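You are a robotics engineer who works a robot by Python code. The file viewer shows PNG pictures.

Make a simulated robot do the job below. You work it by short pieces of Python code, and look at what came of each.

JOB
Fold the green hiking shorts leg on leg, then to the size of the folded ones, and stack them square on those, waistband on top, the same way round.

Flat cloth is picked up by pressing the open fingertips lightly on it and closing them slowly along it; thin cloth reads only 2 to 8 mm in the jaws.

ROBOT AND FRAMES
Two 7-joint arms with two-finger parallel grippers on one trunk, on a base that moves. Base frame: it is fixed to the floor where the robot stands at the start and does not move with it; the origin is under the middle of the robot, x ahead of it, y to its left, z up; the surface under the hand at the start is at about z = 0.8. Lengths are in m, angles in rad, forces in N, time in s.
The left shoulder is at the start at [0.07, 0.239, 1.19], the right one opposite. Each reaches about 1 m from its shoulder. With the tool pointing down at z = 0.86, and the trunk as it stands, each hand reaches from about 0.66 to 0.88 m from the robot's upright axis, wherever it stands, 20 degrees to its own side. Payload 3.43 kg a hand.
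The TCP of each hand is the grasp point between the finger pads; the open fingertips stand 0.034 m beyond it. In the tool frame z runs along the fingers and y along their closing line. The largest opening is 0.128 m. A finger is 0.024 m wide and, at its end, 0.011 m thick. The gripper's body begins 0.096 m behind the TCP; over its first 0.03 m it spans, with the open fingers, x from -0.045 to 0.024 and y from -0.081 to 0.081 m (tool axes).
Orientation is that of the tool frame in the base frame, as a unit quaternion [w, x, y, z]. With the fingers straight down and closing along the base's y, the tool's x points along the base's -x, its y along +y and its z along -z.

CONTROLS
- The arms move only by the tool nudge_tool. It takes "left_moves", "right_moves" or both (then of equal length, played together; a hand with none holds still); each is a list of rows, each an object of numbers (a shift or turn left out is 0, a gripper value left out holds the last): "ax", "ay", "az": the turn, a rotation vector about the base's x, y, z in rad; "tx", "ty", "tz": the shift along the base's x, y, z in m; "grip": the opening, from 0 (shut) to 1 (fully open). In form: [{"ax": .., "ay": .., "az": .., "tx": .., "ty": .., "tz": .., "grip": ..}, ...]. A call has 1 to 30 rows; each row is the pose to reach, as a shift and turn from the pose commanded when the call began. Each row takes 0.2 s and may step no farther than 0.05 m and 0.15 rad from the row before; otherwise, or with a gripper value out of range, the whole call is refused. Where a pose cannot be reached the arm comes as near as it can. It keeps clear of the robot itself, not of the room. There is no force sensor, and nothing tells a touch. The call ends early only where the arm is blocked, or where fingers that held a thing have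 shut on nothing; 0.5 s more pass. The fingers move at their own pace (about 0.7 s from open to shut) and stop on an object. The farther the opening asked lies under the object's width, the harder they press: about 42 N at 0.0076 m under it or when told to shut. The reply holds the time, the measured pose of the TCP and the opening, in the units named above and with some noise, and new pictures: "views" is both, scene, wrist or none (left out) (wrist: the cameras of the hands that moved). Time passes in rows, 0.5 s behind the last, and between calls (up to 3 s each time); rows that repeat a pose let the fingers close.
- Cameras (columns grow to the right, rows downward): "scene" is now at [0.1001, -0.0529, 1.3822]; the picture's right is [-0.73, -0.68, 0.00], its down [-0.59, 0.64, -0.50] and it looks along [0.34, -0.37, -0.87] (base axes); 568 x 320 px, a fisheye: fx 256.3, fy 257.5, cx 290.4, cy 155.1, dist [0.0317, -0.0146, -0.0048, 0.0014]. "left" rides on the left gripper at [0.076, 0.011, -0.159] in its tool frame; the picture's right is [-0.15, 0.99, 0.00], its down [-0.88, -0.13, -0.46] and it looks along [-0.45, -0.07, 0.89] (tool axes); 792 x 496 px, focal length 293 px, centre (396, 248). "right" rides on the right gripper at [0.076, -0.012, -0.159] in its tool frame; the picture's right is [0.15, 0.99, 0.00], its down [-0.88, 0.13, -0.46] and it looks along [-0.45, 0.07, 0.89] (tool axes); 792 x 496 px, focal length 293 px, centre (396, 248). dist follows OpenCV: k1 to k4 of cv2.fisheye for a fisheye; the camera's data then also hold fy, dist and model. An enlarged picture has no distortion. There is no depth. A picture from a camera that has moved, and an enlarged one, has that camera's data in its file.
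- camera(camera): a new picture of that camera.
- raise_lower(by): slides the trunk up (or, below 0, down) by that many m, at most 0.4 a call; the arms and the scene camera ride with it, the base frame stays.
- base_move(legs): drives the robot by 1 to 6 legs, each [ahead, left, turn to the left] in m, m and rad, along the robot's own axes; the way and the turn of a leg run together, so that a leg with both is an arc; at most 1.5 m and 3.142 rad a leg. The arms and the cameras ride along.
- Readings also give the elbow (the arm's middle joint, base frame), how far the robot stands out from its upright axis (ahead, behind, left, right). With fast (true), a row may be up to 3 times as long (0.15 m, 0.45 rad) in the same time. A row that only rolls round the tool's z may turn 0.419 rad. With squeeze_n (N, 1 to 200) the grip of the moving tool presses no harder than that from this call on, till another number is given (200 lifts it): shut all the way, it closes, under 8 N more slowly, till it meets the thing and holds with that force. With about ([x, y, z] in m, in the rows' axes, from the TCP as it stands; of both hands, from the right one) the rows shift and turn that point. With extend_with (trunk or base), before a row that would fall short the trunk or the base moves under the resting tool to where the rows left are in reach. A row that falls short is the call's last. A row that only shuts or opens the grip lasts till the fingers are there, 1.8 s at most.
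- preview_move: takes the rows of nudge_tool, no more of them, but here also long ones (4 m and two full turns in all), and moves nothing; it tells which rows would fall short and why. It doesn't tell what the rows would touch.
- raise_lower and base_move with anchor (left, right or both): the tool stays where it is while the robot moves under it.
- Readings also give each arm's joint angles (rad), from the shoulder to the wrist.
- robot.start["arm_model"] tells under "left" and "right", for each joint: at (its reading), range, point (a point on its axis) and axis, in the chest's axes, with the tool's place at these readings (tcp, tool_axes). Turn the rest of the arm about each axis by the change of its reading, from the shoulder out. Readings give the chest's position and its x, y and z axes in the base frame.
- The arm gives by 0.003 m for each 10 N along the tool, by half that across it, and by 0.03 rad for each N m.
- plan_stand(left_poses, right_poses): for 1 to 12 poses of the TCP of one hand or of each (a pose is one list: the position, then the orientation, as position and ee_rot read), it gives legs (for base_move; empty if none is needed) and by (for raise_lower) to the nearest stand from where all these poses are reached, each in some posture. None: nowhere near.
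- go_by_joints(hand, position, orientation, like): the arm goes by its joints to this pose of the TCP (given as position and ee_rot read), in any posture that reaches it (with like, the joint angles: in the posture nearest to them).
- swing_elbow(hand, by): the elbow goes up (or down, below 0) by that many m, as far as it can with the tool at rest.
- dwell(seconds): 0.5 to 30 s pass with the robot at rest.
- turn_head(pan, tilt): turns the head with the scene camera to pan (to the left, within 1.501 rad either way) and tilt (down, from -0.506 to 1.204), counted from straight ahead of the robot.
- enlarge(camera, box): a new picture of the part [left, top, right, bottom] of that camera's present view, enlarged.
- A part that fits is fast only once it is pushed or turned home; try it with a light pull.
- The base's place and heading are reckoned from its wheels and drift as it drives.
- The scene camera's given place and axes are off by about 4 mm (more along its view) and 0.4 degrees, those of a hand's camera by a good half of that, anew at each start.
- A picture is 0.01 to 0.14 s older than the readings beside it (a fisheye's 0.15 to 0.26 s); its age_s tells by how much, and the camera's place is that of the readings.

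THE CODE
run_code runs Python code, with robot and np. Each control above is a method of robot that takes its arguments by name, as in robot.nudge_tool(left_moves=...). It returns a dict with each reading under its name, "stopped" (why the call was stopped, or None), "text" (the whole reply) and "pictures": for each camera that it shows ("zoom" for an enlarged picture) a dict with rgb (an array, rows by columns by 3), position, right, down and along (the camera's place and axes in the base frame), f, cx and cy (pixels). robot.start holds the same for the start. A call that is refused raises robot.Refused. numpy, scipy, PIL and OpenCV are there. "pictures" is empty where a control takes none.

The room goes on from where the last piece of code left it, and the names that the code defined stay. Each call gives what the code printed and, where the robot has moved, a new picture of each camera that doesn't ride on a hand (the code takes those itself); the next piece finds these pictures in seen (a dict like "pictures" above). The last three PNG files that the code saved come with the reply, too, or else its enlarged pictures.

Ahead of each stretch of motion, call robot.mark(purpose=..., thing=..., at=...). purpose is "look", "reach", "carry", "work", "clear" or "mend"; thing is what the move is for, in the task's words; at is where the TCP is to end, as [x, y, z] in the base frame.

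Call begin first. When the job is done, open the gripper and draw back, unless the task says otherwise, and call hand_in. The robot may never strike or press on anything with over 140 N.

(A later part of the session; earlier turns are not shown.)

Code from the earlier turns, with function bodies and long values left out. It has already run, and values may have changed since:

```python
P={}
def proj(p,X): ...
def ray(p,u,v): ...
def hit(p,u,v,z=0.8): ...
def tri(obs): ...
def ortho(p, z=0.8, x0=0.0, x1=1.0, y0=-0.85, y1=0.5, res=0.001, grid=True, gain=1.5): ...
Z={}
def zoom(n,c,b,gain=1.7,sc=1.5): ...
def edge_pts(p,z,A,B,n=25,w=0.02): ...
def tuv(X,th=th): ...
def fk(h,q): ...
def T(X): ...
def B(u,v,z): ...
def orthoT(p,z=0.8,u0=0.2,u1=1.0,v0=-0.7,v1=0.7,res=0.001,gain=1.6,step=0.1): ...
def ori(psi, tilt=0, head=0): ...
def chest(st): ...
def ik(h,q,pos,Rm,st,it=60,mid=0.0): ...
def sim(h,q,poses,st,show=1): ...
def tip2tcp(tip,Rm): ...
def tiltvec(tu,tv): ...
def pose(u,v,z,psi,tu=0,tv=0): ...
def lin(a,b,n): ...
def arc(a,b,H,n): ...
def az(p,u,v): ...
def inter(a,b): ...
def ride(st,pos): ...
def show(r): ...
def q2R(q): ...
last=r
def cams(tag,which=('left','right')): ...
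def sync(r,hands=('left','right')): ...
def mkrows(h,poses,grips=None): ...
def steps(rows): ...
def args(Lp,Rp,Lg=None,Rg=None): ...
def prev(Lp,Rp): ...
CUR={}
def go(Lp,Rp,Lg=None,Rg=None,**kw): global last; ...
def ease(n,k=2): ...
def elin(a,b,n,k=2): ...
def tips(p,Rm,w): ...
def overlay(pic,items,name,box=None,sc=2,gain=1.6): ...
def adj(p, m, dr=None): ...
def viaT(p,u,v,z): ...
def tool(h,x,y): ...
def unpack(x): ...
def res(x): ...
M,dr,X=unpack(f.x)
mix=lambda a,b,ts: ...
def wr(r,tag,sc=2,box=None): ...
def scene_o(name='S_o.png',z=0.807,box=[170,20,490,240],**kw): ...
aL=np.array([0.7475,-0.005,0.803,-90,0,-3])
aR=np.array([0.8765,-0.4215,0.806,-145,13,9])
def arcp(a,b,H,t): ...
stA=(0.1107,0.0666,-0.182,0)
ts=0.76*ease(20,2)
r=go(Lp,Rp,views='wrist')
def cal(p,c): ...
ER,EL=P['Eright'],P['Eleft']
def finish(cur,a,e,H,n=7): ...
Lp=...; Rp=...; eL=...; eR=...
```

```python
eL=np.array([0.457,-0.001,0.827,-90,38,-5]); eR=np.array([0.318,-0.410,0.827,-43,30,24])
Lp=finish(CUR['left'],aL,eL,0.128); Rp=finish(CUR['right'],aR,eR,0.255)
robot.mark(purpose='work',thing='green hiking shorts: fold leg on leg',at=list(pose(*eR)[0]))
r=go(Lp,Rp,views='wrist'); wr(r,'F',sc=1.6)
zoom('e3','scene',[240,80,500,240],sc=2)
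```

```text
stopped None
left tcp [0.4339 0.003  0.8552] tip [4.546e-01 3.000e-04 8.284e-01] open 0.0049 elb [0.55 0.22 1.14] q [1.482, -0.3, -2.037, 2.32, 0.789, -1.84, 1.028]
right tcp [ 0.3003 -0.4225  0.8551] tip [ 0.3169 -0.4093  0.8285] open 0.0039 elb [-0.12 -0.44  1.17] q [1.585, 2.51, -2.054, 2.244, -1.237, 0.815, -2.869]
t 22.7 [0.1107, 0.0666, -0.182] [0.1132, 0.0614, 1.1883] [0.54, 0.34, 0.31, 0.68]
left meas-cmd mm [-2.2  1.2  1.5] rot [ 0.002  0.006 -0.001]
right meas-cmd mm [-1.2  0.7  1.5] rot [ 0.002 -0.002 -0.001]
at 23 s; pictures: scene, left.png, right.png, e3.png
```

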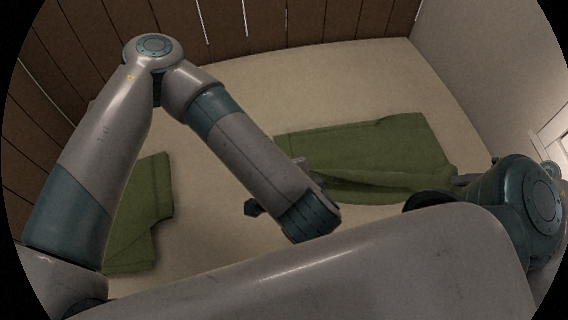

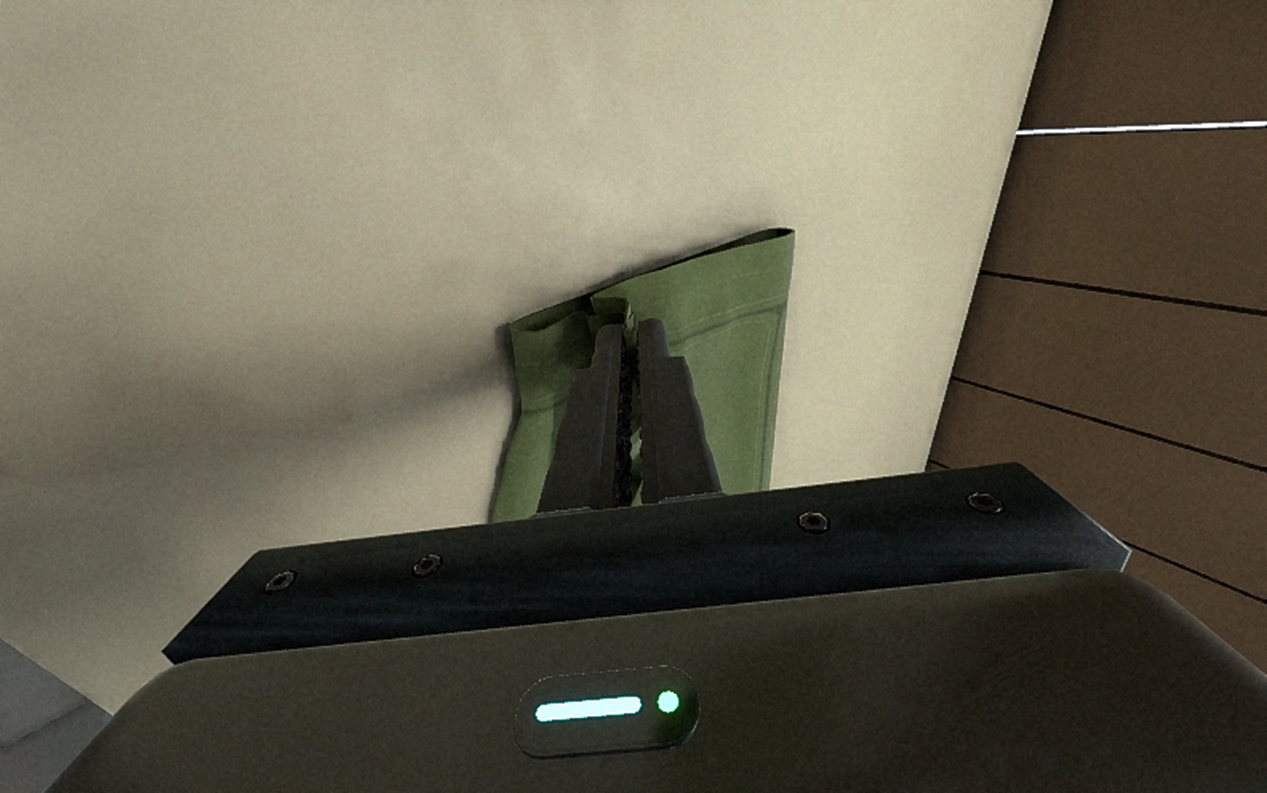

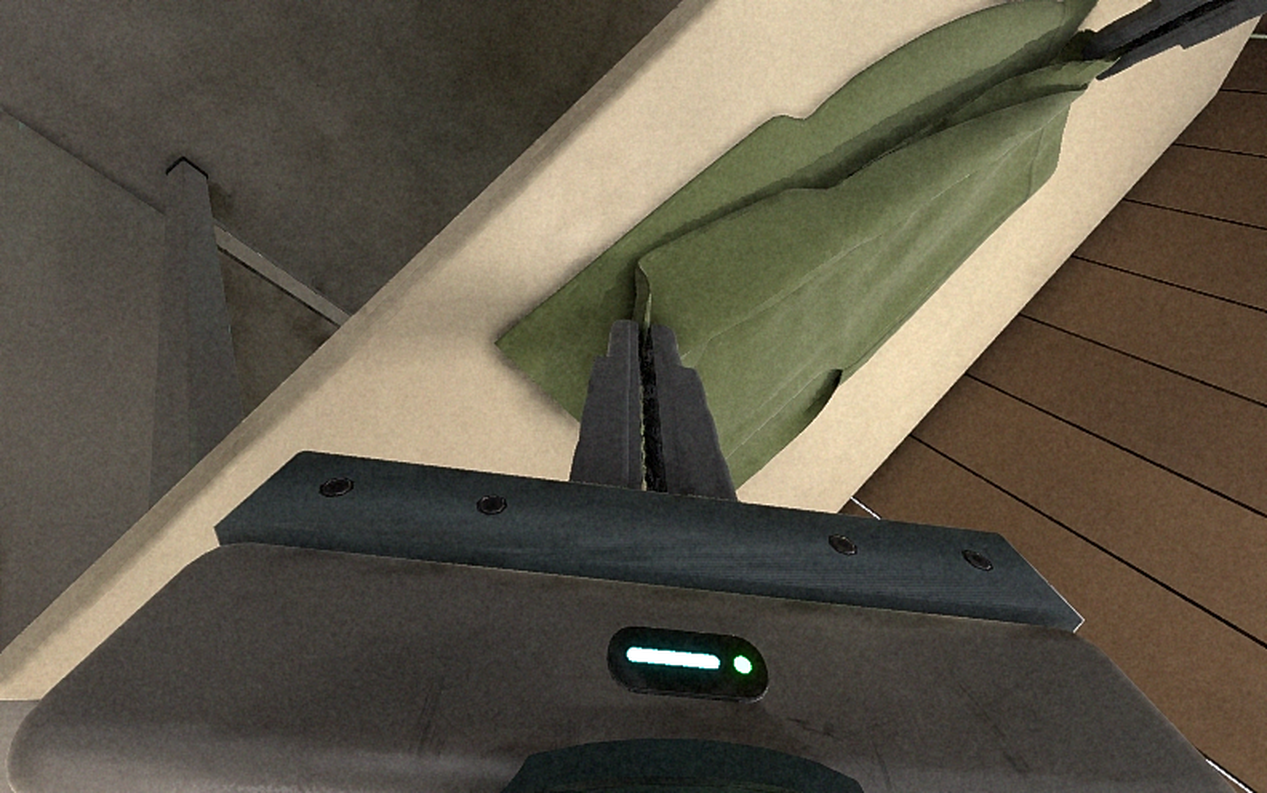

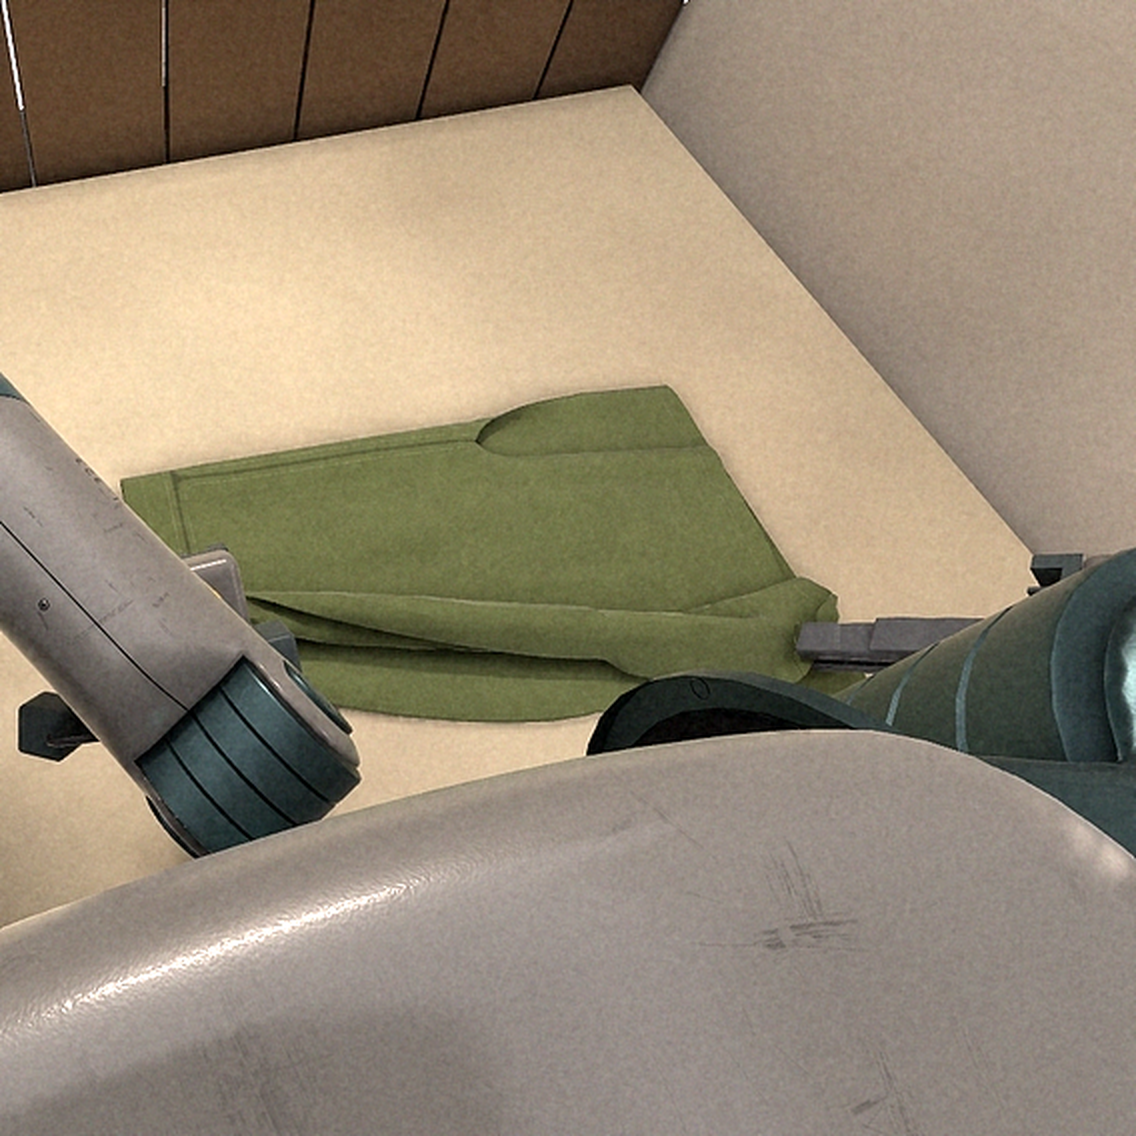

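```python
orthoT(cal(Z['e3'],'S'),z=0.812,u0=0.25,u1=0.7,v0=-0.55,v1=0.1,res=0.0005,step=0.05).save('S_o.png')
zoom('f1','right',[380,0,720,260],sc=2,gain=1.6); zoom('f3','left',[300,130,510,290],sc=2,gain=2.2)
```

```text
at 23 s; pictures: S_o.png, f1.png, f3.png
```

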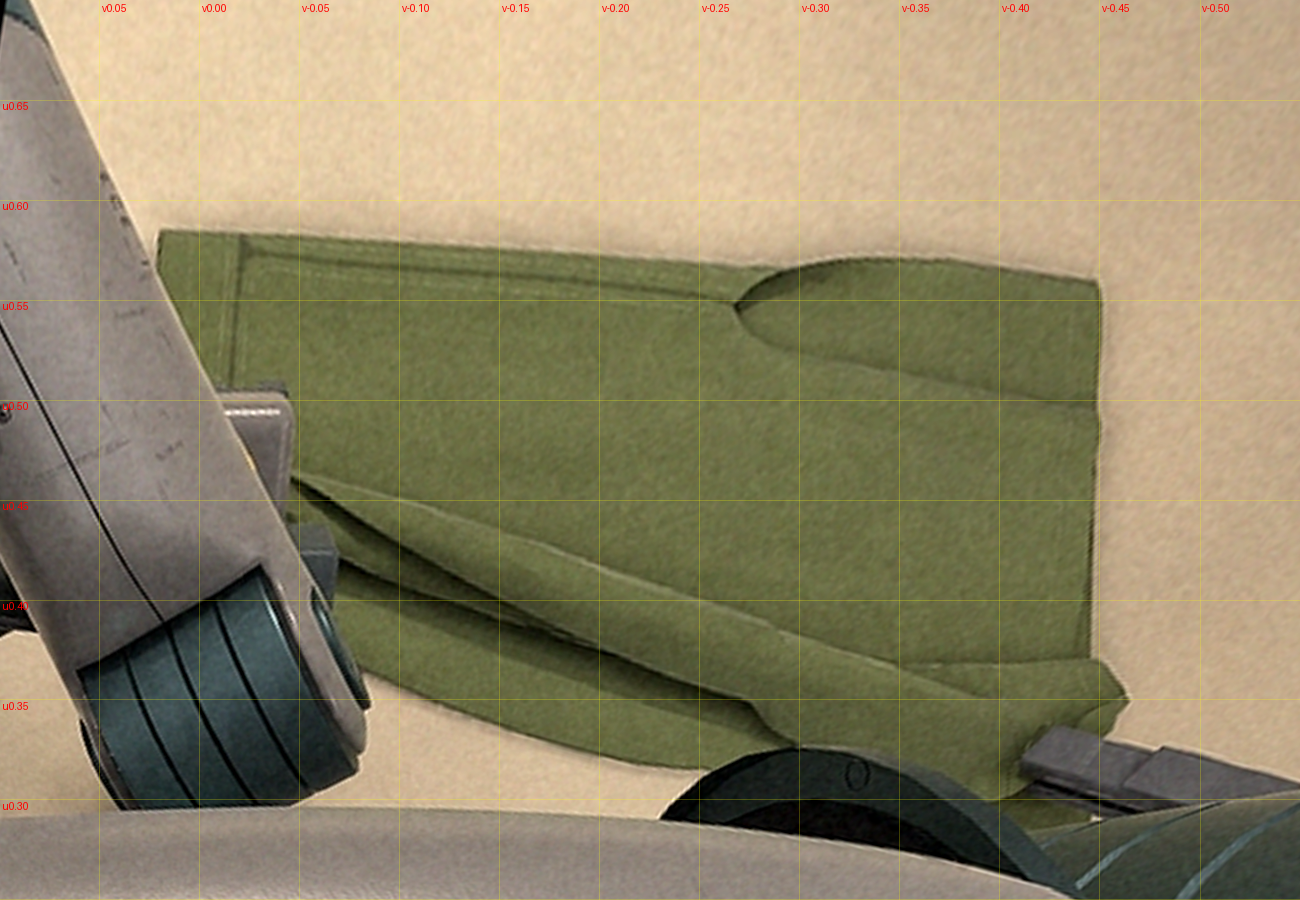

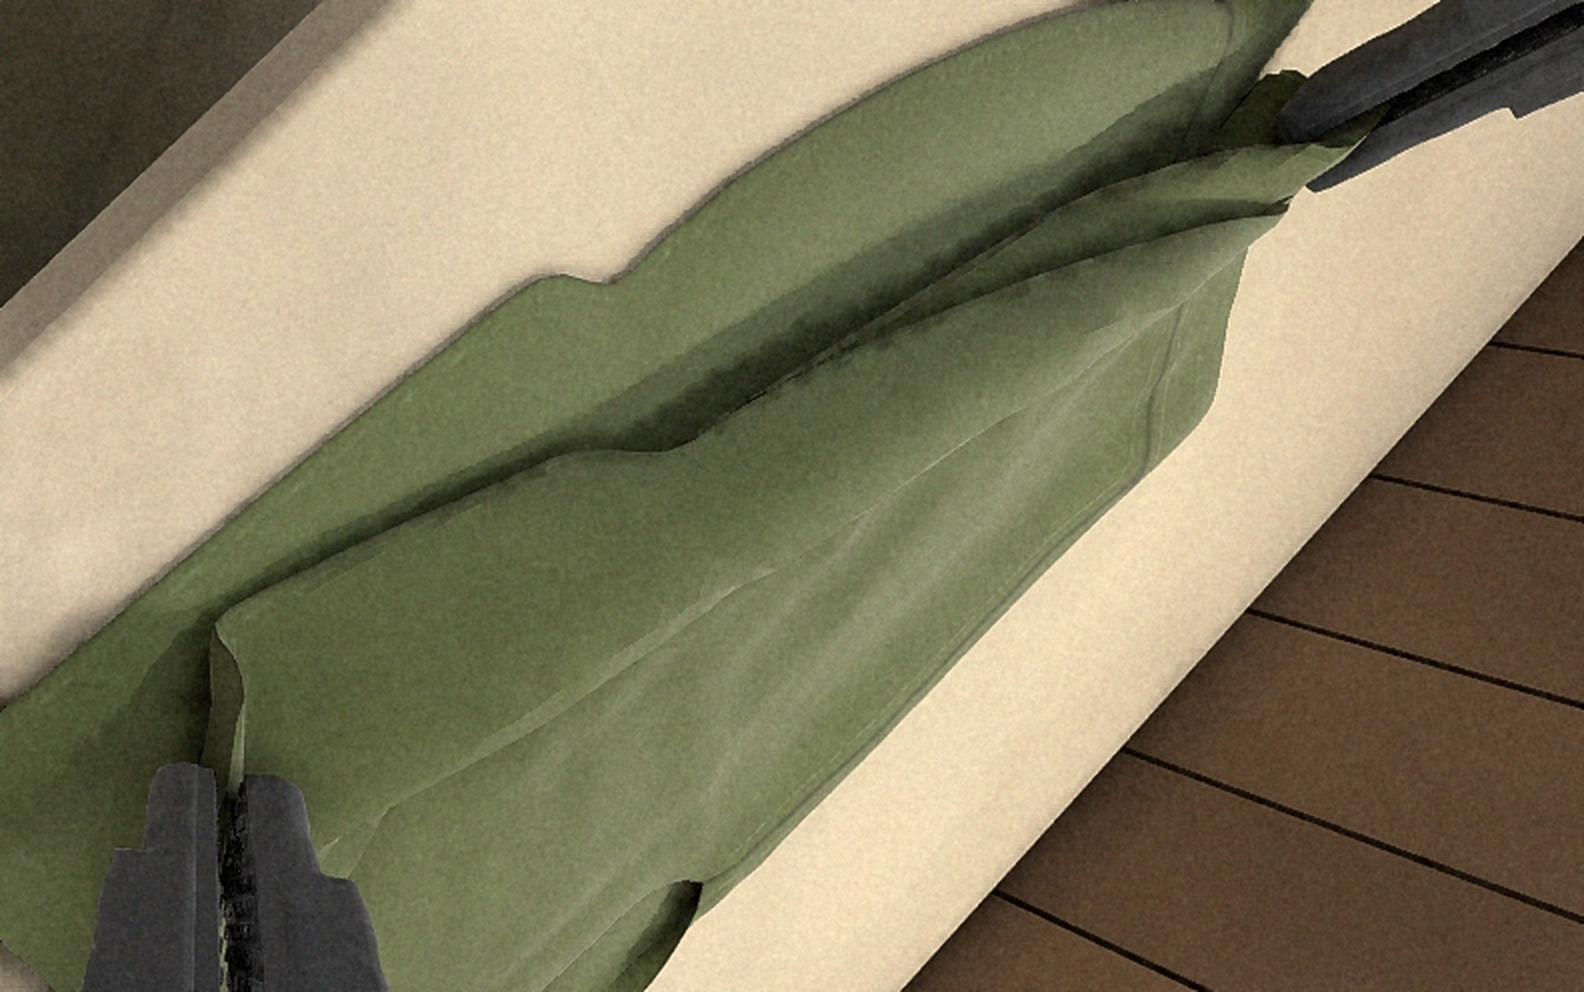

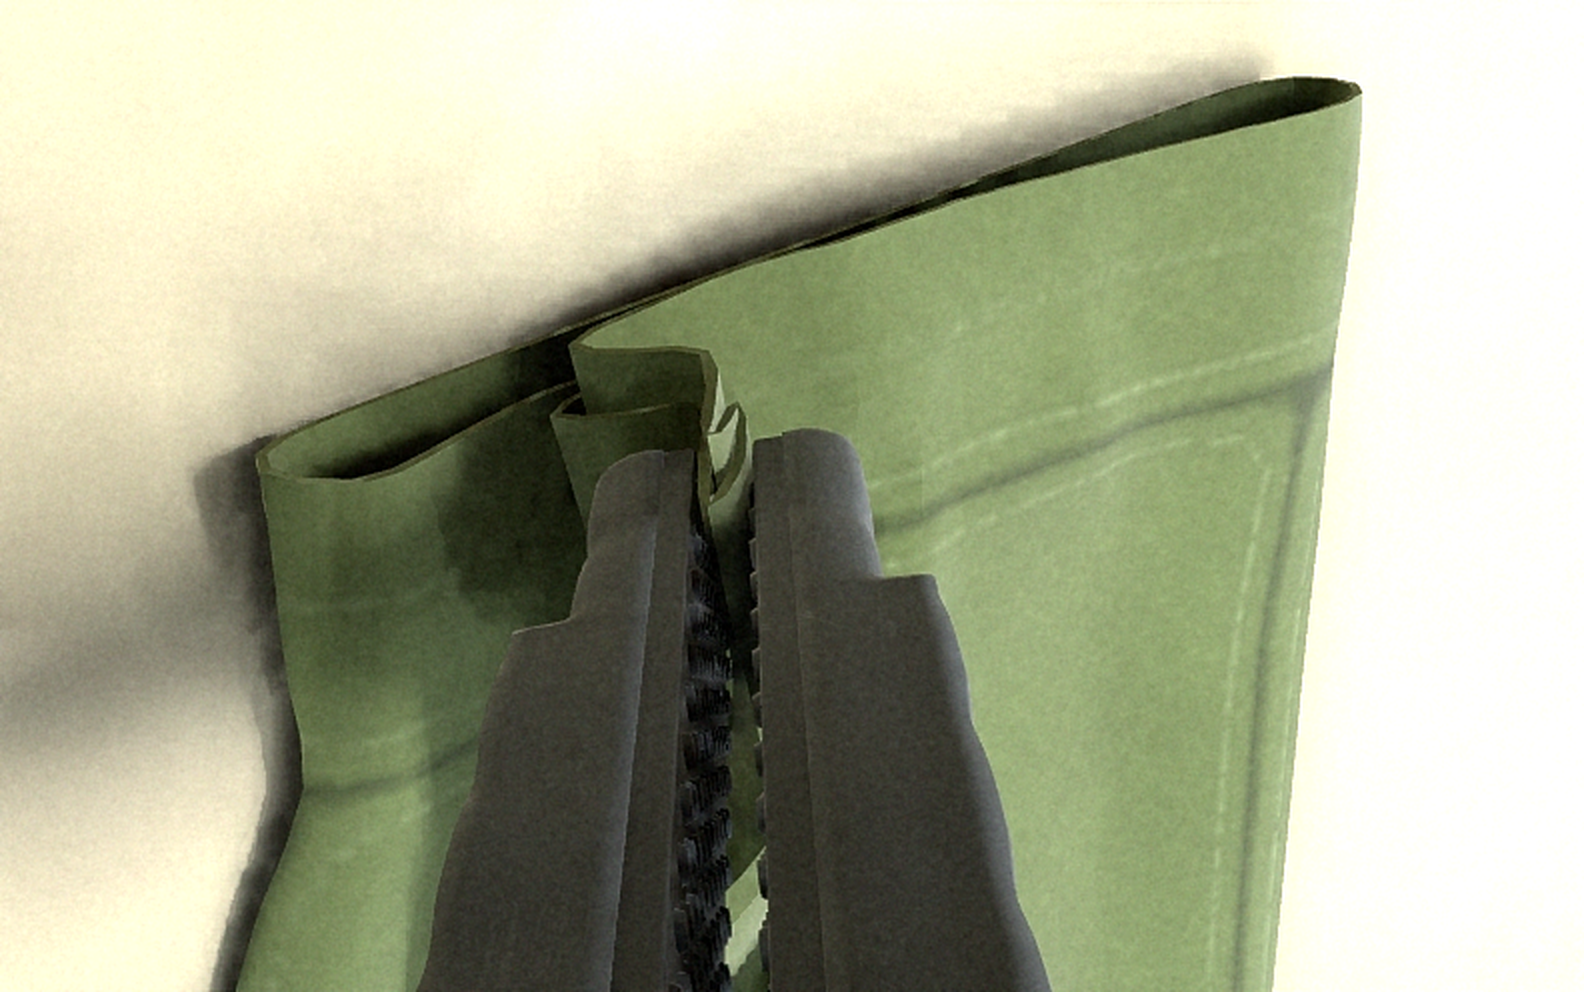

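```python
apL=np.array([0.638,-0.002,0.917,-90,15,-4]); apR=np.array([0.642,-0.414,1.045,-80,18,16])
def bez(pts,n,k=2):
    pts=[np.array(p,float) for p in pts]; out=[]
    for t in ease(n,k):
        q=pts
        while len(q)>1: q=[a+(b-a)*t for a,b in zip(q[:-1],q[1:])]
        out.append(q[0])
    return out
mL=(CUR['left']+apL)/2+[-0.015,0,0.03,0,0,0]; mR=(CUR['right']+apR)/2+[-0.03,0,0.05,0,0,0]
Lp=bez([CUR['left'],mL,apL],13); Rp=bez([CUR['right'],mR,apR],13)
prev(Lp,Rp)
robot.mark(purpose='mend',thing='green hiking shorts: lift the upper leg back over the centre seam',at=list(pose(*apR)[0]))
r=go(Lp,Rp,views='wrist'); wr(r,'G',sc=1.6)
zoom('e3','scene',[240,20,500,240],sc=2)
```

```text
{'left_moves': (13, (np.float64(0.02), np.float64(0.037))), 'right_moves': (13, (np.float64(0.037), np.float64(0.064)))}
every row is in reach
stopped None
left tcp [0.6277 0.0012 0.9511] tip [ 0.6367 -0.0012  0.9184] open 0.0049 elb [0.57 0.36 1.22] q [1.656, 0.037, -1.681, 1.82, 1.346, -1.41, 0.164]
right tcp [ 0.6302 -0.4225  1.0767] tip [ 0.6405 -0.4134  1.0456] open 0.0039 elb [ 0.24 -0.57  1.2 ] q [1.234, 1.592, -0.939, 1.854, -1.339, 1.459, -1.374]
t 25.8 [0.1107, 0.0666, -0.182] [0.1161, 0.0607, 1.1874] [0.57, 0.3, 0.3, 0.74]
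left meas-cmd mm [-1.5  0.8  1.3] rot [-0.002 -0.004  0.005]
right meas-cmd mm [-1.4  0.7  0.7] rot [-0.005  0.002  0.001]
at 28 s; pictures: scene, left.png, right.png, e3.png
```

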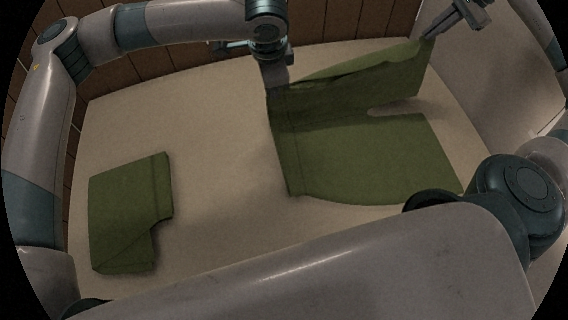

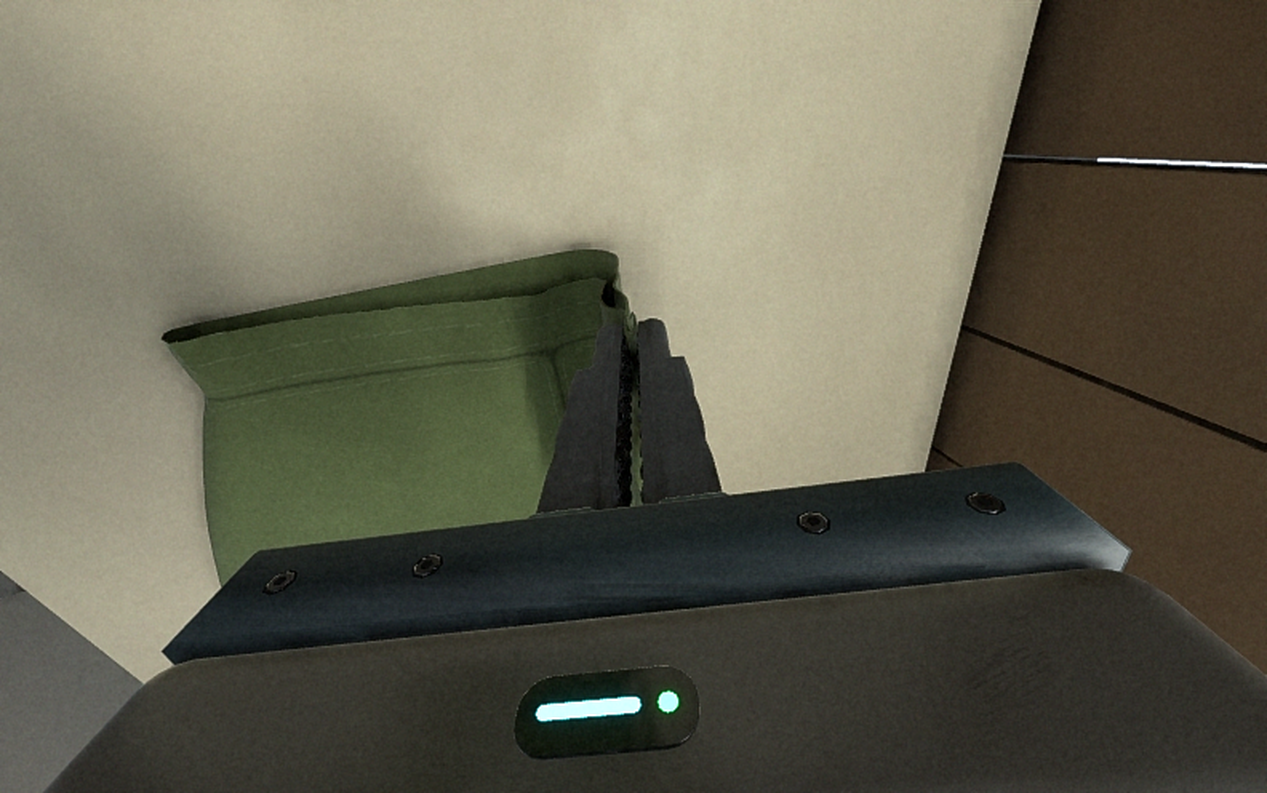

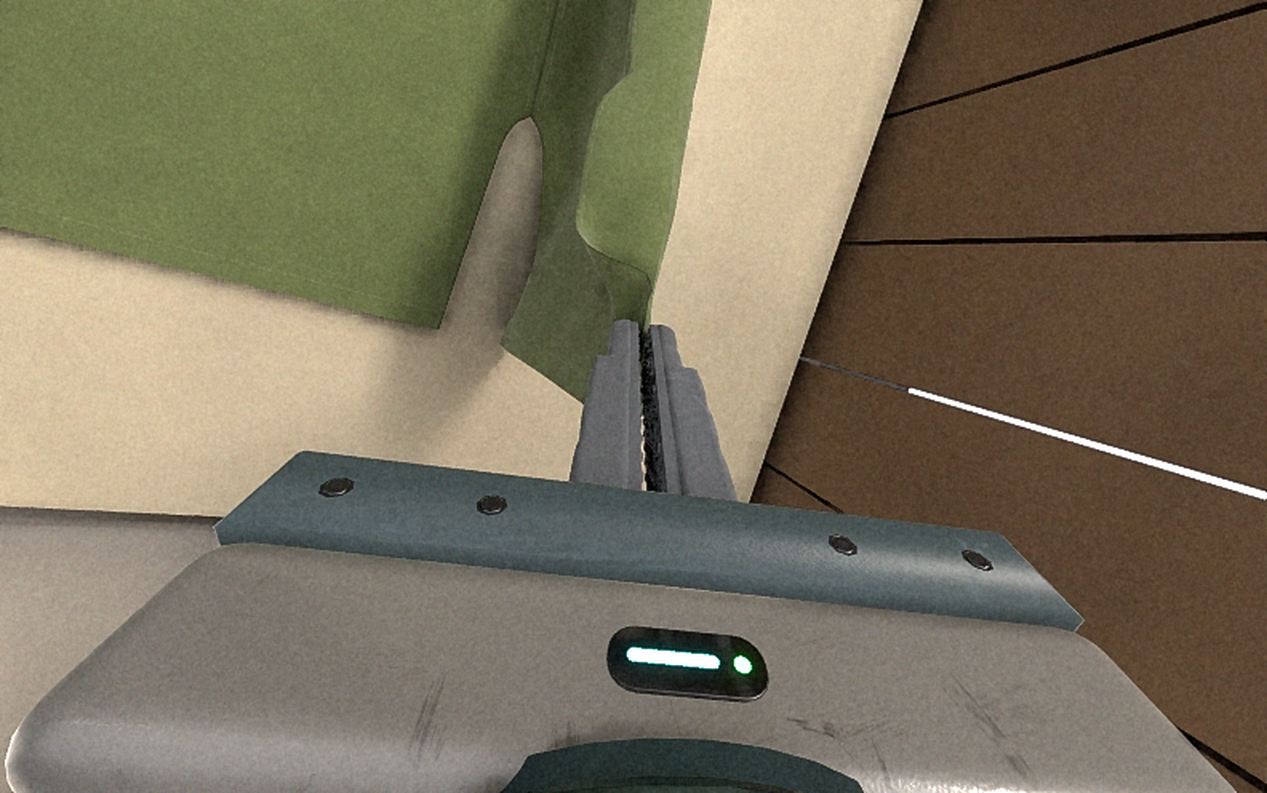

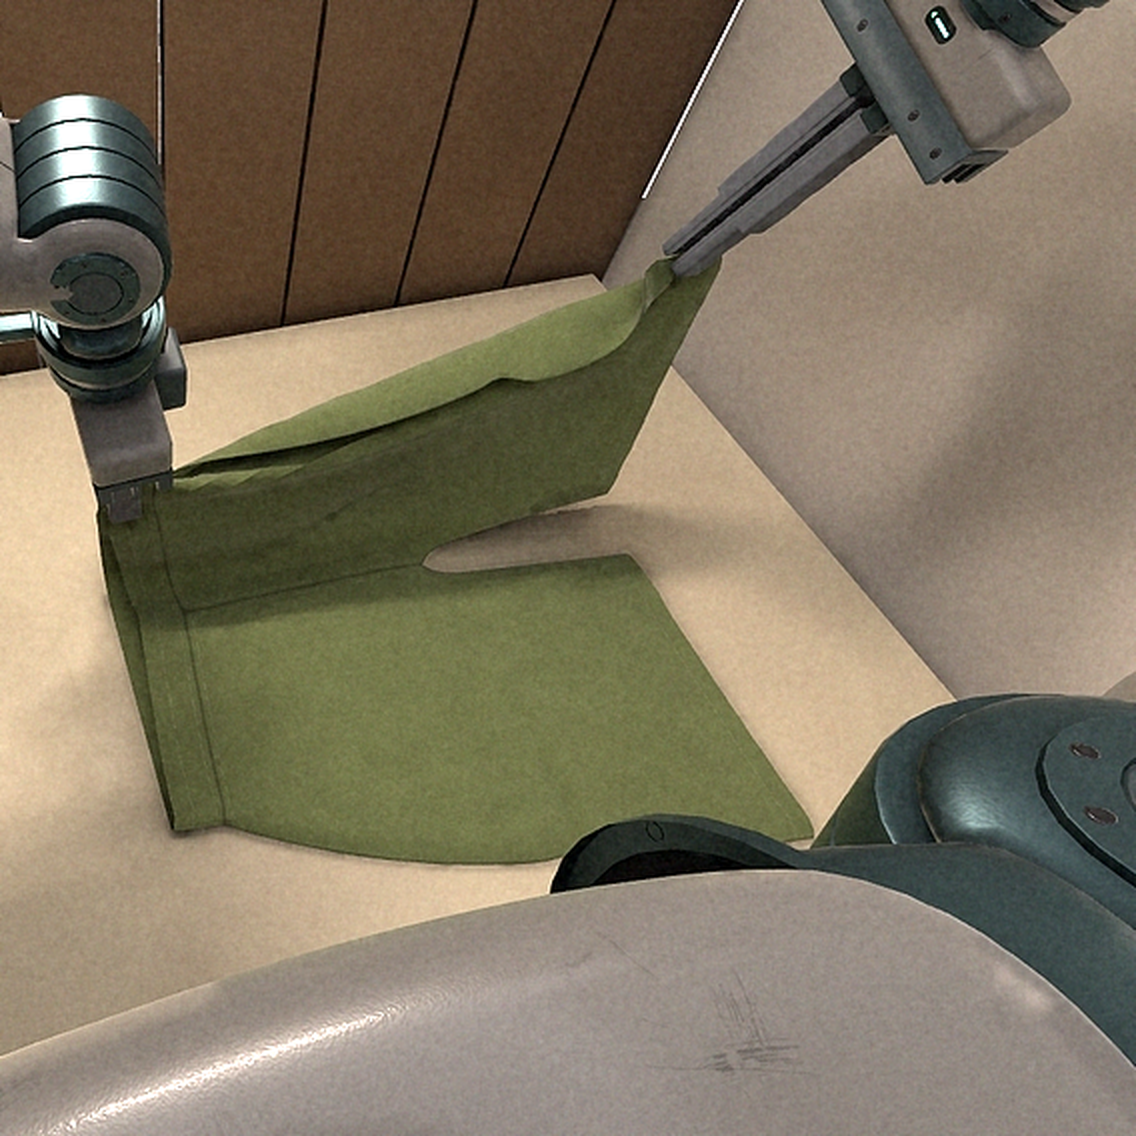

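```python
GR=cal(P['Gright'],'R');GL=cal(P['Gleft'],'L');GS=cal(Z['e3'],'S')
for nm,a,b in [('hang corner',(502,343),(608,492)),('crotch',(531,116),(423,563)),('lower inner',(439,328),(627,553)),('notch',(603,98),(503,378))]:
    X,e=tri([(GR,a[0]/1.6,a[1]/1.6),(GS,b[0]/2,b[1]/2)]); print(nm,T(X).round(3),e)
X,e=tri([(GL,553/1.6,352/1.6),(GS,185/2,611/2)]); print('T',T(X).round(3),e)
X,e=tri([(GL,163/1.6,336/1.6),(GS,175/2,830/2)]); print('waist near',T(X).round(3),e)
print(T(hit(GS,813/2,838/2,0.806)))
```

```text
hang corner [ 0.617 -0.456  0.828] [array([ 0.8, -0.3]), array([0.5, 0.3])]
crotch [ 0.604 -0.272  0.798] [array([ 0.4, -0.1]), array([0.2, 0.2])]
lower inner [ 0.566 -0.46   0.799] [array([-0.4,  0.2]), array([-0.3, -0.1])]
notch [ 0.622 -0.297  0.977] [array([ 9.5, -2.7]), array([3.6, 3.9])]
T [ 0.606 -0.044  0.803] [array([-0.4, -0.6]), array([ 0.3, -0.3])]
waist near [0.41  0.018 0.806] [array([-0.4, -0.5]), array([ 0.2, -0.1])]
[ 0.27937636 -0.44504916  0.806     ]
at 28 s; pictures: none, as the robot has not moved
```

```python
from scipy.interpolate import PchipInterpolator
def spl(keys,n,k=2,w=None):
    K=np.array(keys,float)
    s=np.r_[0,np.cumsum(np.linalg.norm(np.diff(K[:,:3],axis=0),axis=1))] if w is None else np.array(w,float)
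    f=PchipInterpolator(s/s[-1],K); return [f(t) for t in ease(n,k)], s/s[-1]
kR=[CUR['right'],[0.59,-0.413,1.045,-74,20,17],[0.545,-0.413,1.022,-68,22,18],[0.44,-0.412,0.925,-55,26,21],[0.36,-0.411,0.866,-47,29,23],[0.330,-0.410,0.848,-44,30,24],[0.324,-0.410,0.828,-43,30,24]]
kL=[CUR['left'],[0.60,-0.002,0.92,-90,19,-4],[0.575,-0.002,0.912,-90,22,-4],[0.52,-0.002,0.873,-90,30,-4],[0.476,-0.002,0.848,-90,35,-5],[0.460,-0.002,0.838,-90,37,-5],[0.456,-0.002,0.827,-90,37,-5]]
Rp,s=spl(kR,17); Lp,_=spl(kL,17,w=s)
prev(Lp,Rp)
robot.mark(purpose='work',thing='green hiking shorts: fold leg on leg',at=list(pose(*kR[-1])[0]))
r=go(Lp,Rp,views='wrist'); wr(r,'H',sc=1.6)
zoom('e3','scene',[240,80,500,240],sc=2)
orthoT(cal(Z['e3'],'S'),z=0.812,u0=0.25,u1=0.7,v0=-0.55,v1=0.1,res=0.0005,step=0.05).save('e3.png')
```

```text
{'left_moves': (17, (np.float64(0.019), np.float64(0.033))), 'right_moves': (17, (np.float64(0.028), np.float64(0.062)))}
every row is in reach
stopped None
left tcp [0.4337 0.0023 0.8555] tip [ 4.540e-01 -5.000e-04  8.284e-01] open 0.0049 elb [0.55 0.22 1.15] q [1.501, -0.302, -2.039, 2.318, 0.805, -1.81, 1.04]
right tcp [ 0.3069 -0.4222  0.856 ] tip [ 0.3234 -0.4091  0.8293] open 0.0039 elb [-0.11 -0.45  1.18] q [1.559, 2.482, -2.056, 2.248, -1.237, 0.777, -2.854]
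t 32.3 [0.1107, 0.0666, -0.182] [0.1133, 0.0613, 1.1893] [0.54, 0.33, 0.31, 0.68]
left meas-cmd mm [-1.9  1.6  1.5] rot [-0.002  0.005 -0.002]
right meas-cmd mm [-0.6  1.   1.4] rot [-0.001  0.    -0.005]
at 32 s; pictures: scene, left.png, right.png, e3.png
```

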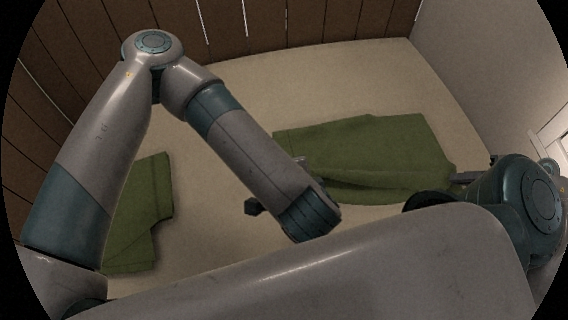

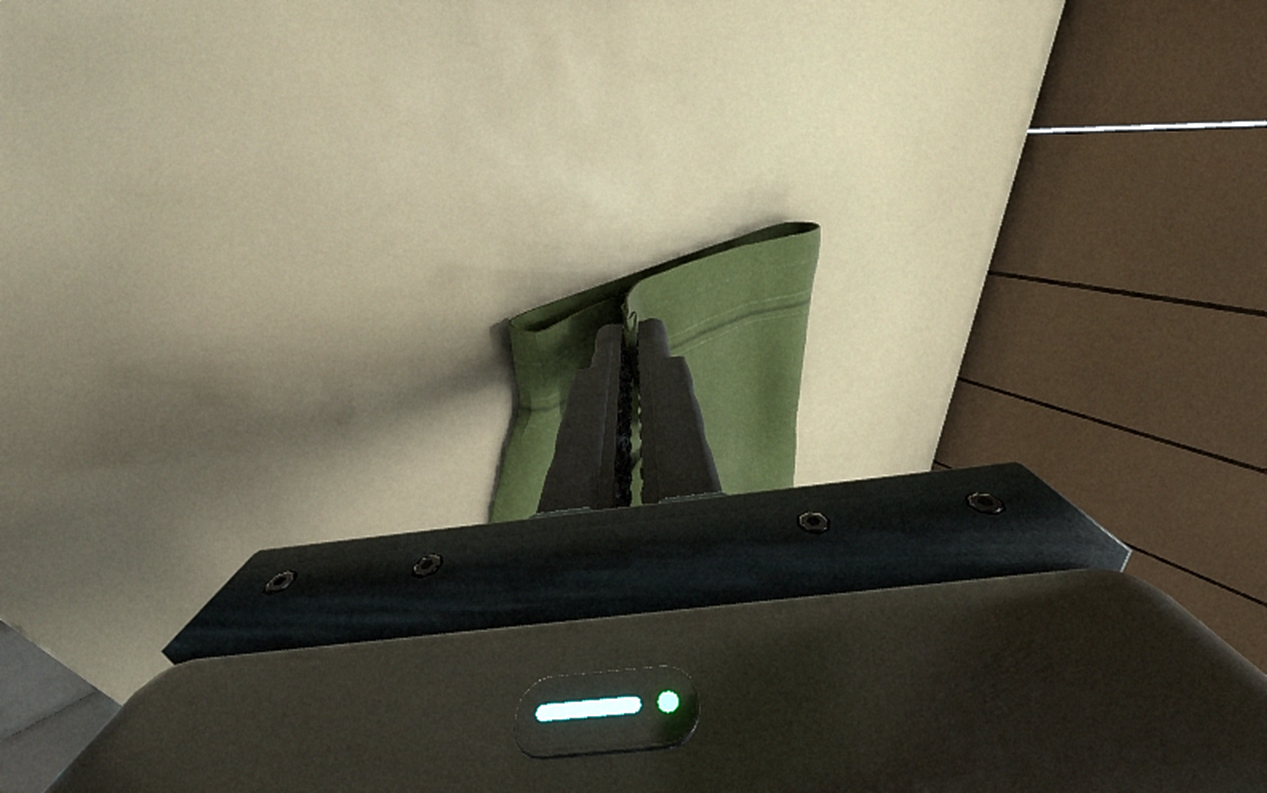

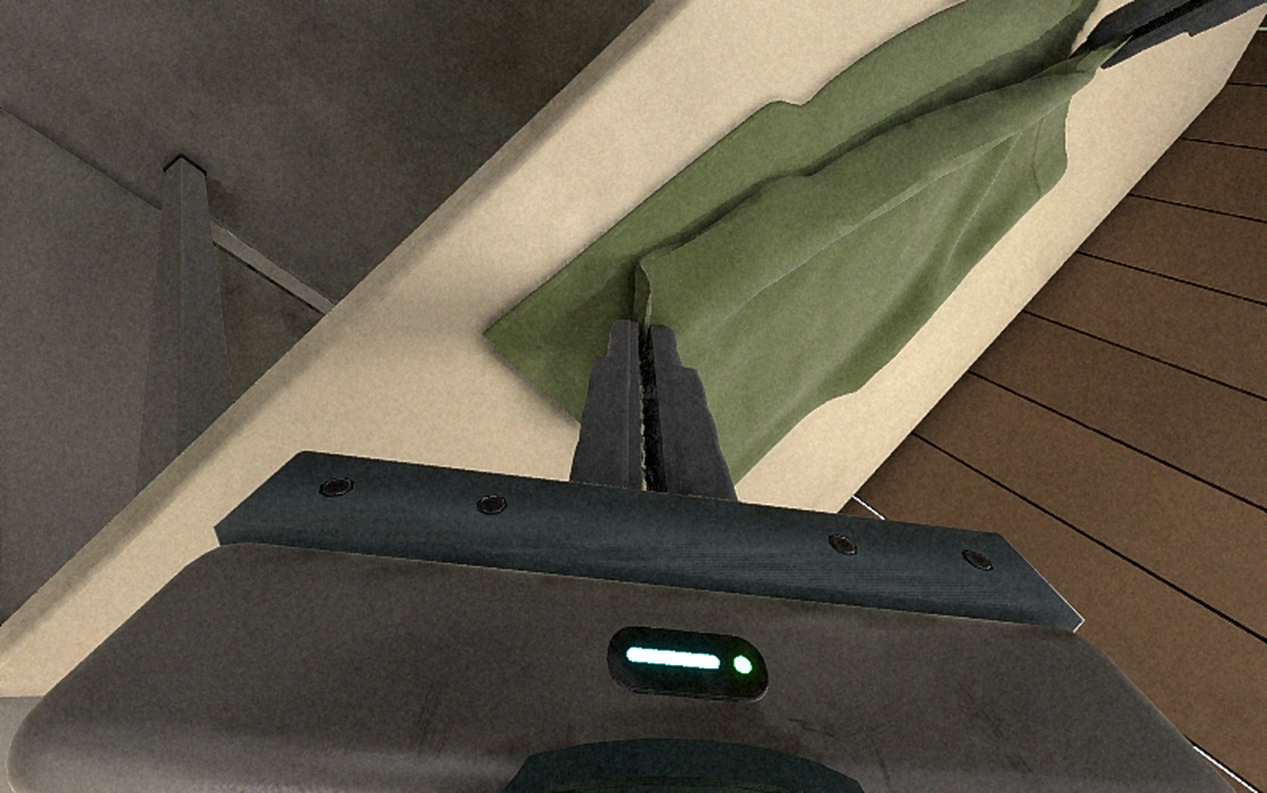

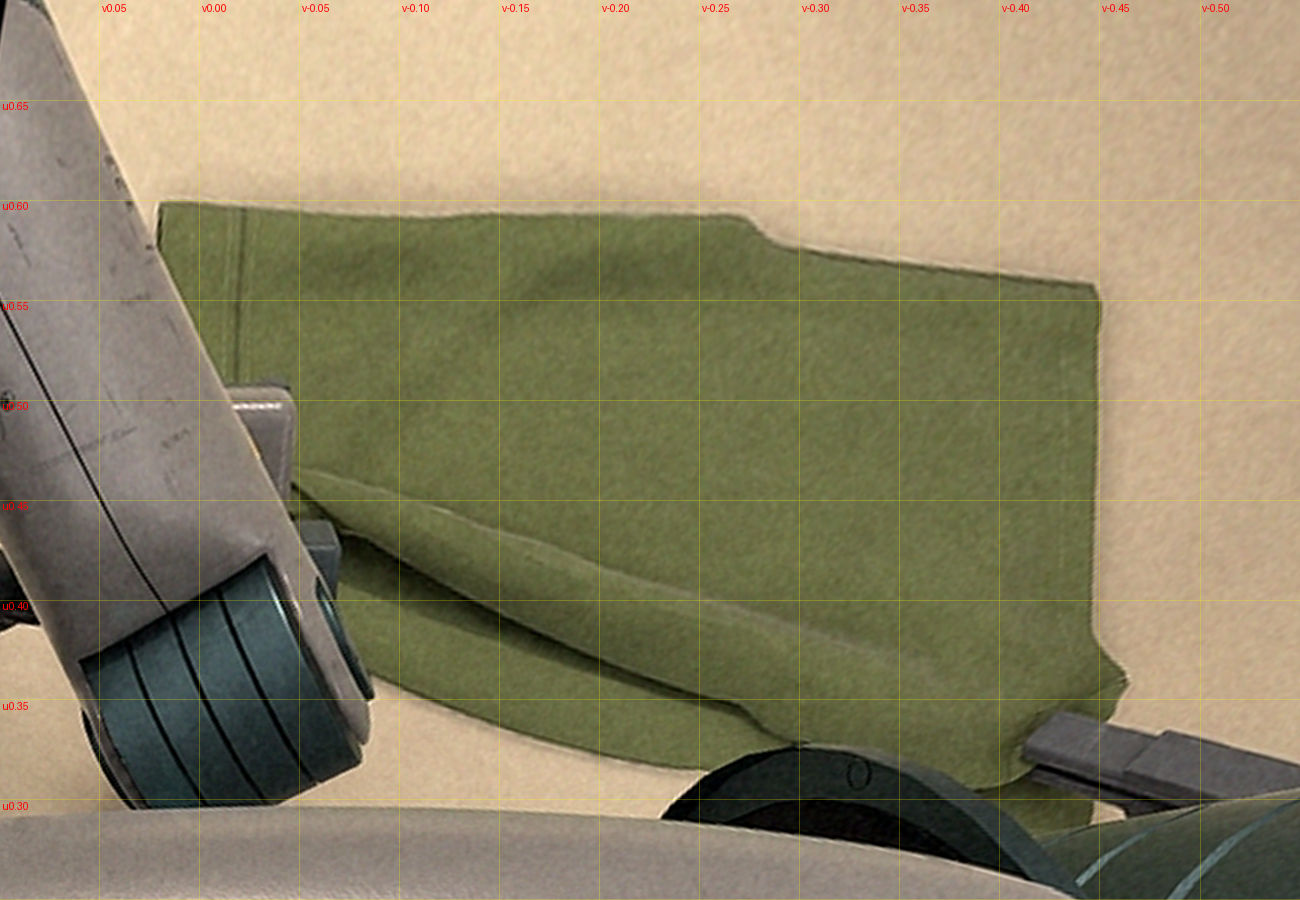

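```python
Lp=[[0.455,-0.002,0.831,-90,37,-5],[0.452,-0.002,0.837,-90,36,-5],[0.444,-0.002,0.845,-90,34,-5],[0.428,-0.002,0.858,-90,30,-4],[0.412,-0.002,0.878,-90,25,-3],[0.405,-0.002,0.90,-90,21,-3]]
Rp=[[0.323,-0.411,0.832,-43,30,24],[0.320,-0.413,0.838,-44,30,24],[0.314,-0.419,0.847,-45,28,22],[0.302,-0.429,0.861,-47,25,19],[0.291,-0.438,0.881,-50,21,15],[0.288,-0.44,0.905,-53,18,12]]
g=[0.016,0.03,0.04,0.045,0.05,0.05]
prev(Lp,Rp)
robot.mark(purpose='clear',thing='green hiking shorts',at=list(pose(*Rp[-1])[0]))
r=go(Lp,Rp,g,g,views='wrist'); wr(r,'I',sc=1.6)
zoom('e3','scene',[240,80,500,240],sc=2)
orthoT(cal(Z['e3'],'S'),z=0.812,u0=0.25,u1=0.7,v0=-0.55,v1=0.1,res=0.0005,step=0.05).save('e3.png')
```

```text
{'left_moves': (6, (np.float64(0.025), np.float64(0.089))), 'right_moves': (6, (np.float64(0.025), np.float64(0.11)))}
every row is in reach
stopped None
left tcp [3.915e-01 5.000e-04 9.328e-01] tip [ 0.4037 -0.0013  0.9011] open 0.05 elb [0.56 0.24 1.2 ] q [1.613, -0.248, -1.717, 2.358, 1.23, -1.696, 0.955]
right tcp [ 0.2768 -0.4468  0.9383] tip [ 0.2873 -0.4399  0.9067] open 0.05 elb [-0.1  -0.45  1.3 ] q [1.234, 2.512, -1.686, 2.386, -1.323, 0.867, -2.421]
t 34.8 [0.1107, 0.0666, -0.182] [0.1133, 0.0614, 1.1907] [0.55, 0.32, 0.31, 0.65]
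left meas-cmd mm [-1.3  0.8  1.1] rot [-0.004  0.002  0.001]
right meas-cmd mm [-0.8  0.2  1.7] rot [-0.001 -0.002  0.001]
at 35 s; pictures: scene, left.png, right.png, e3.png
```

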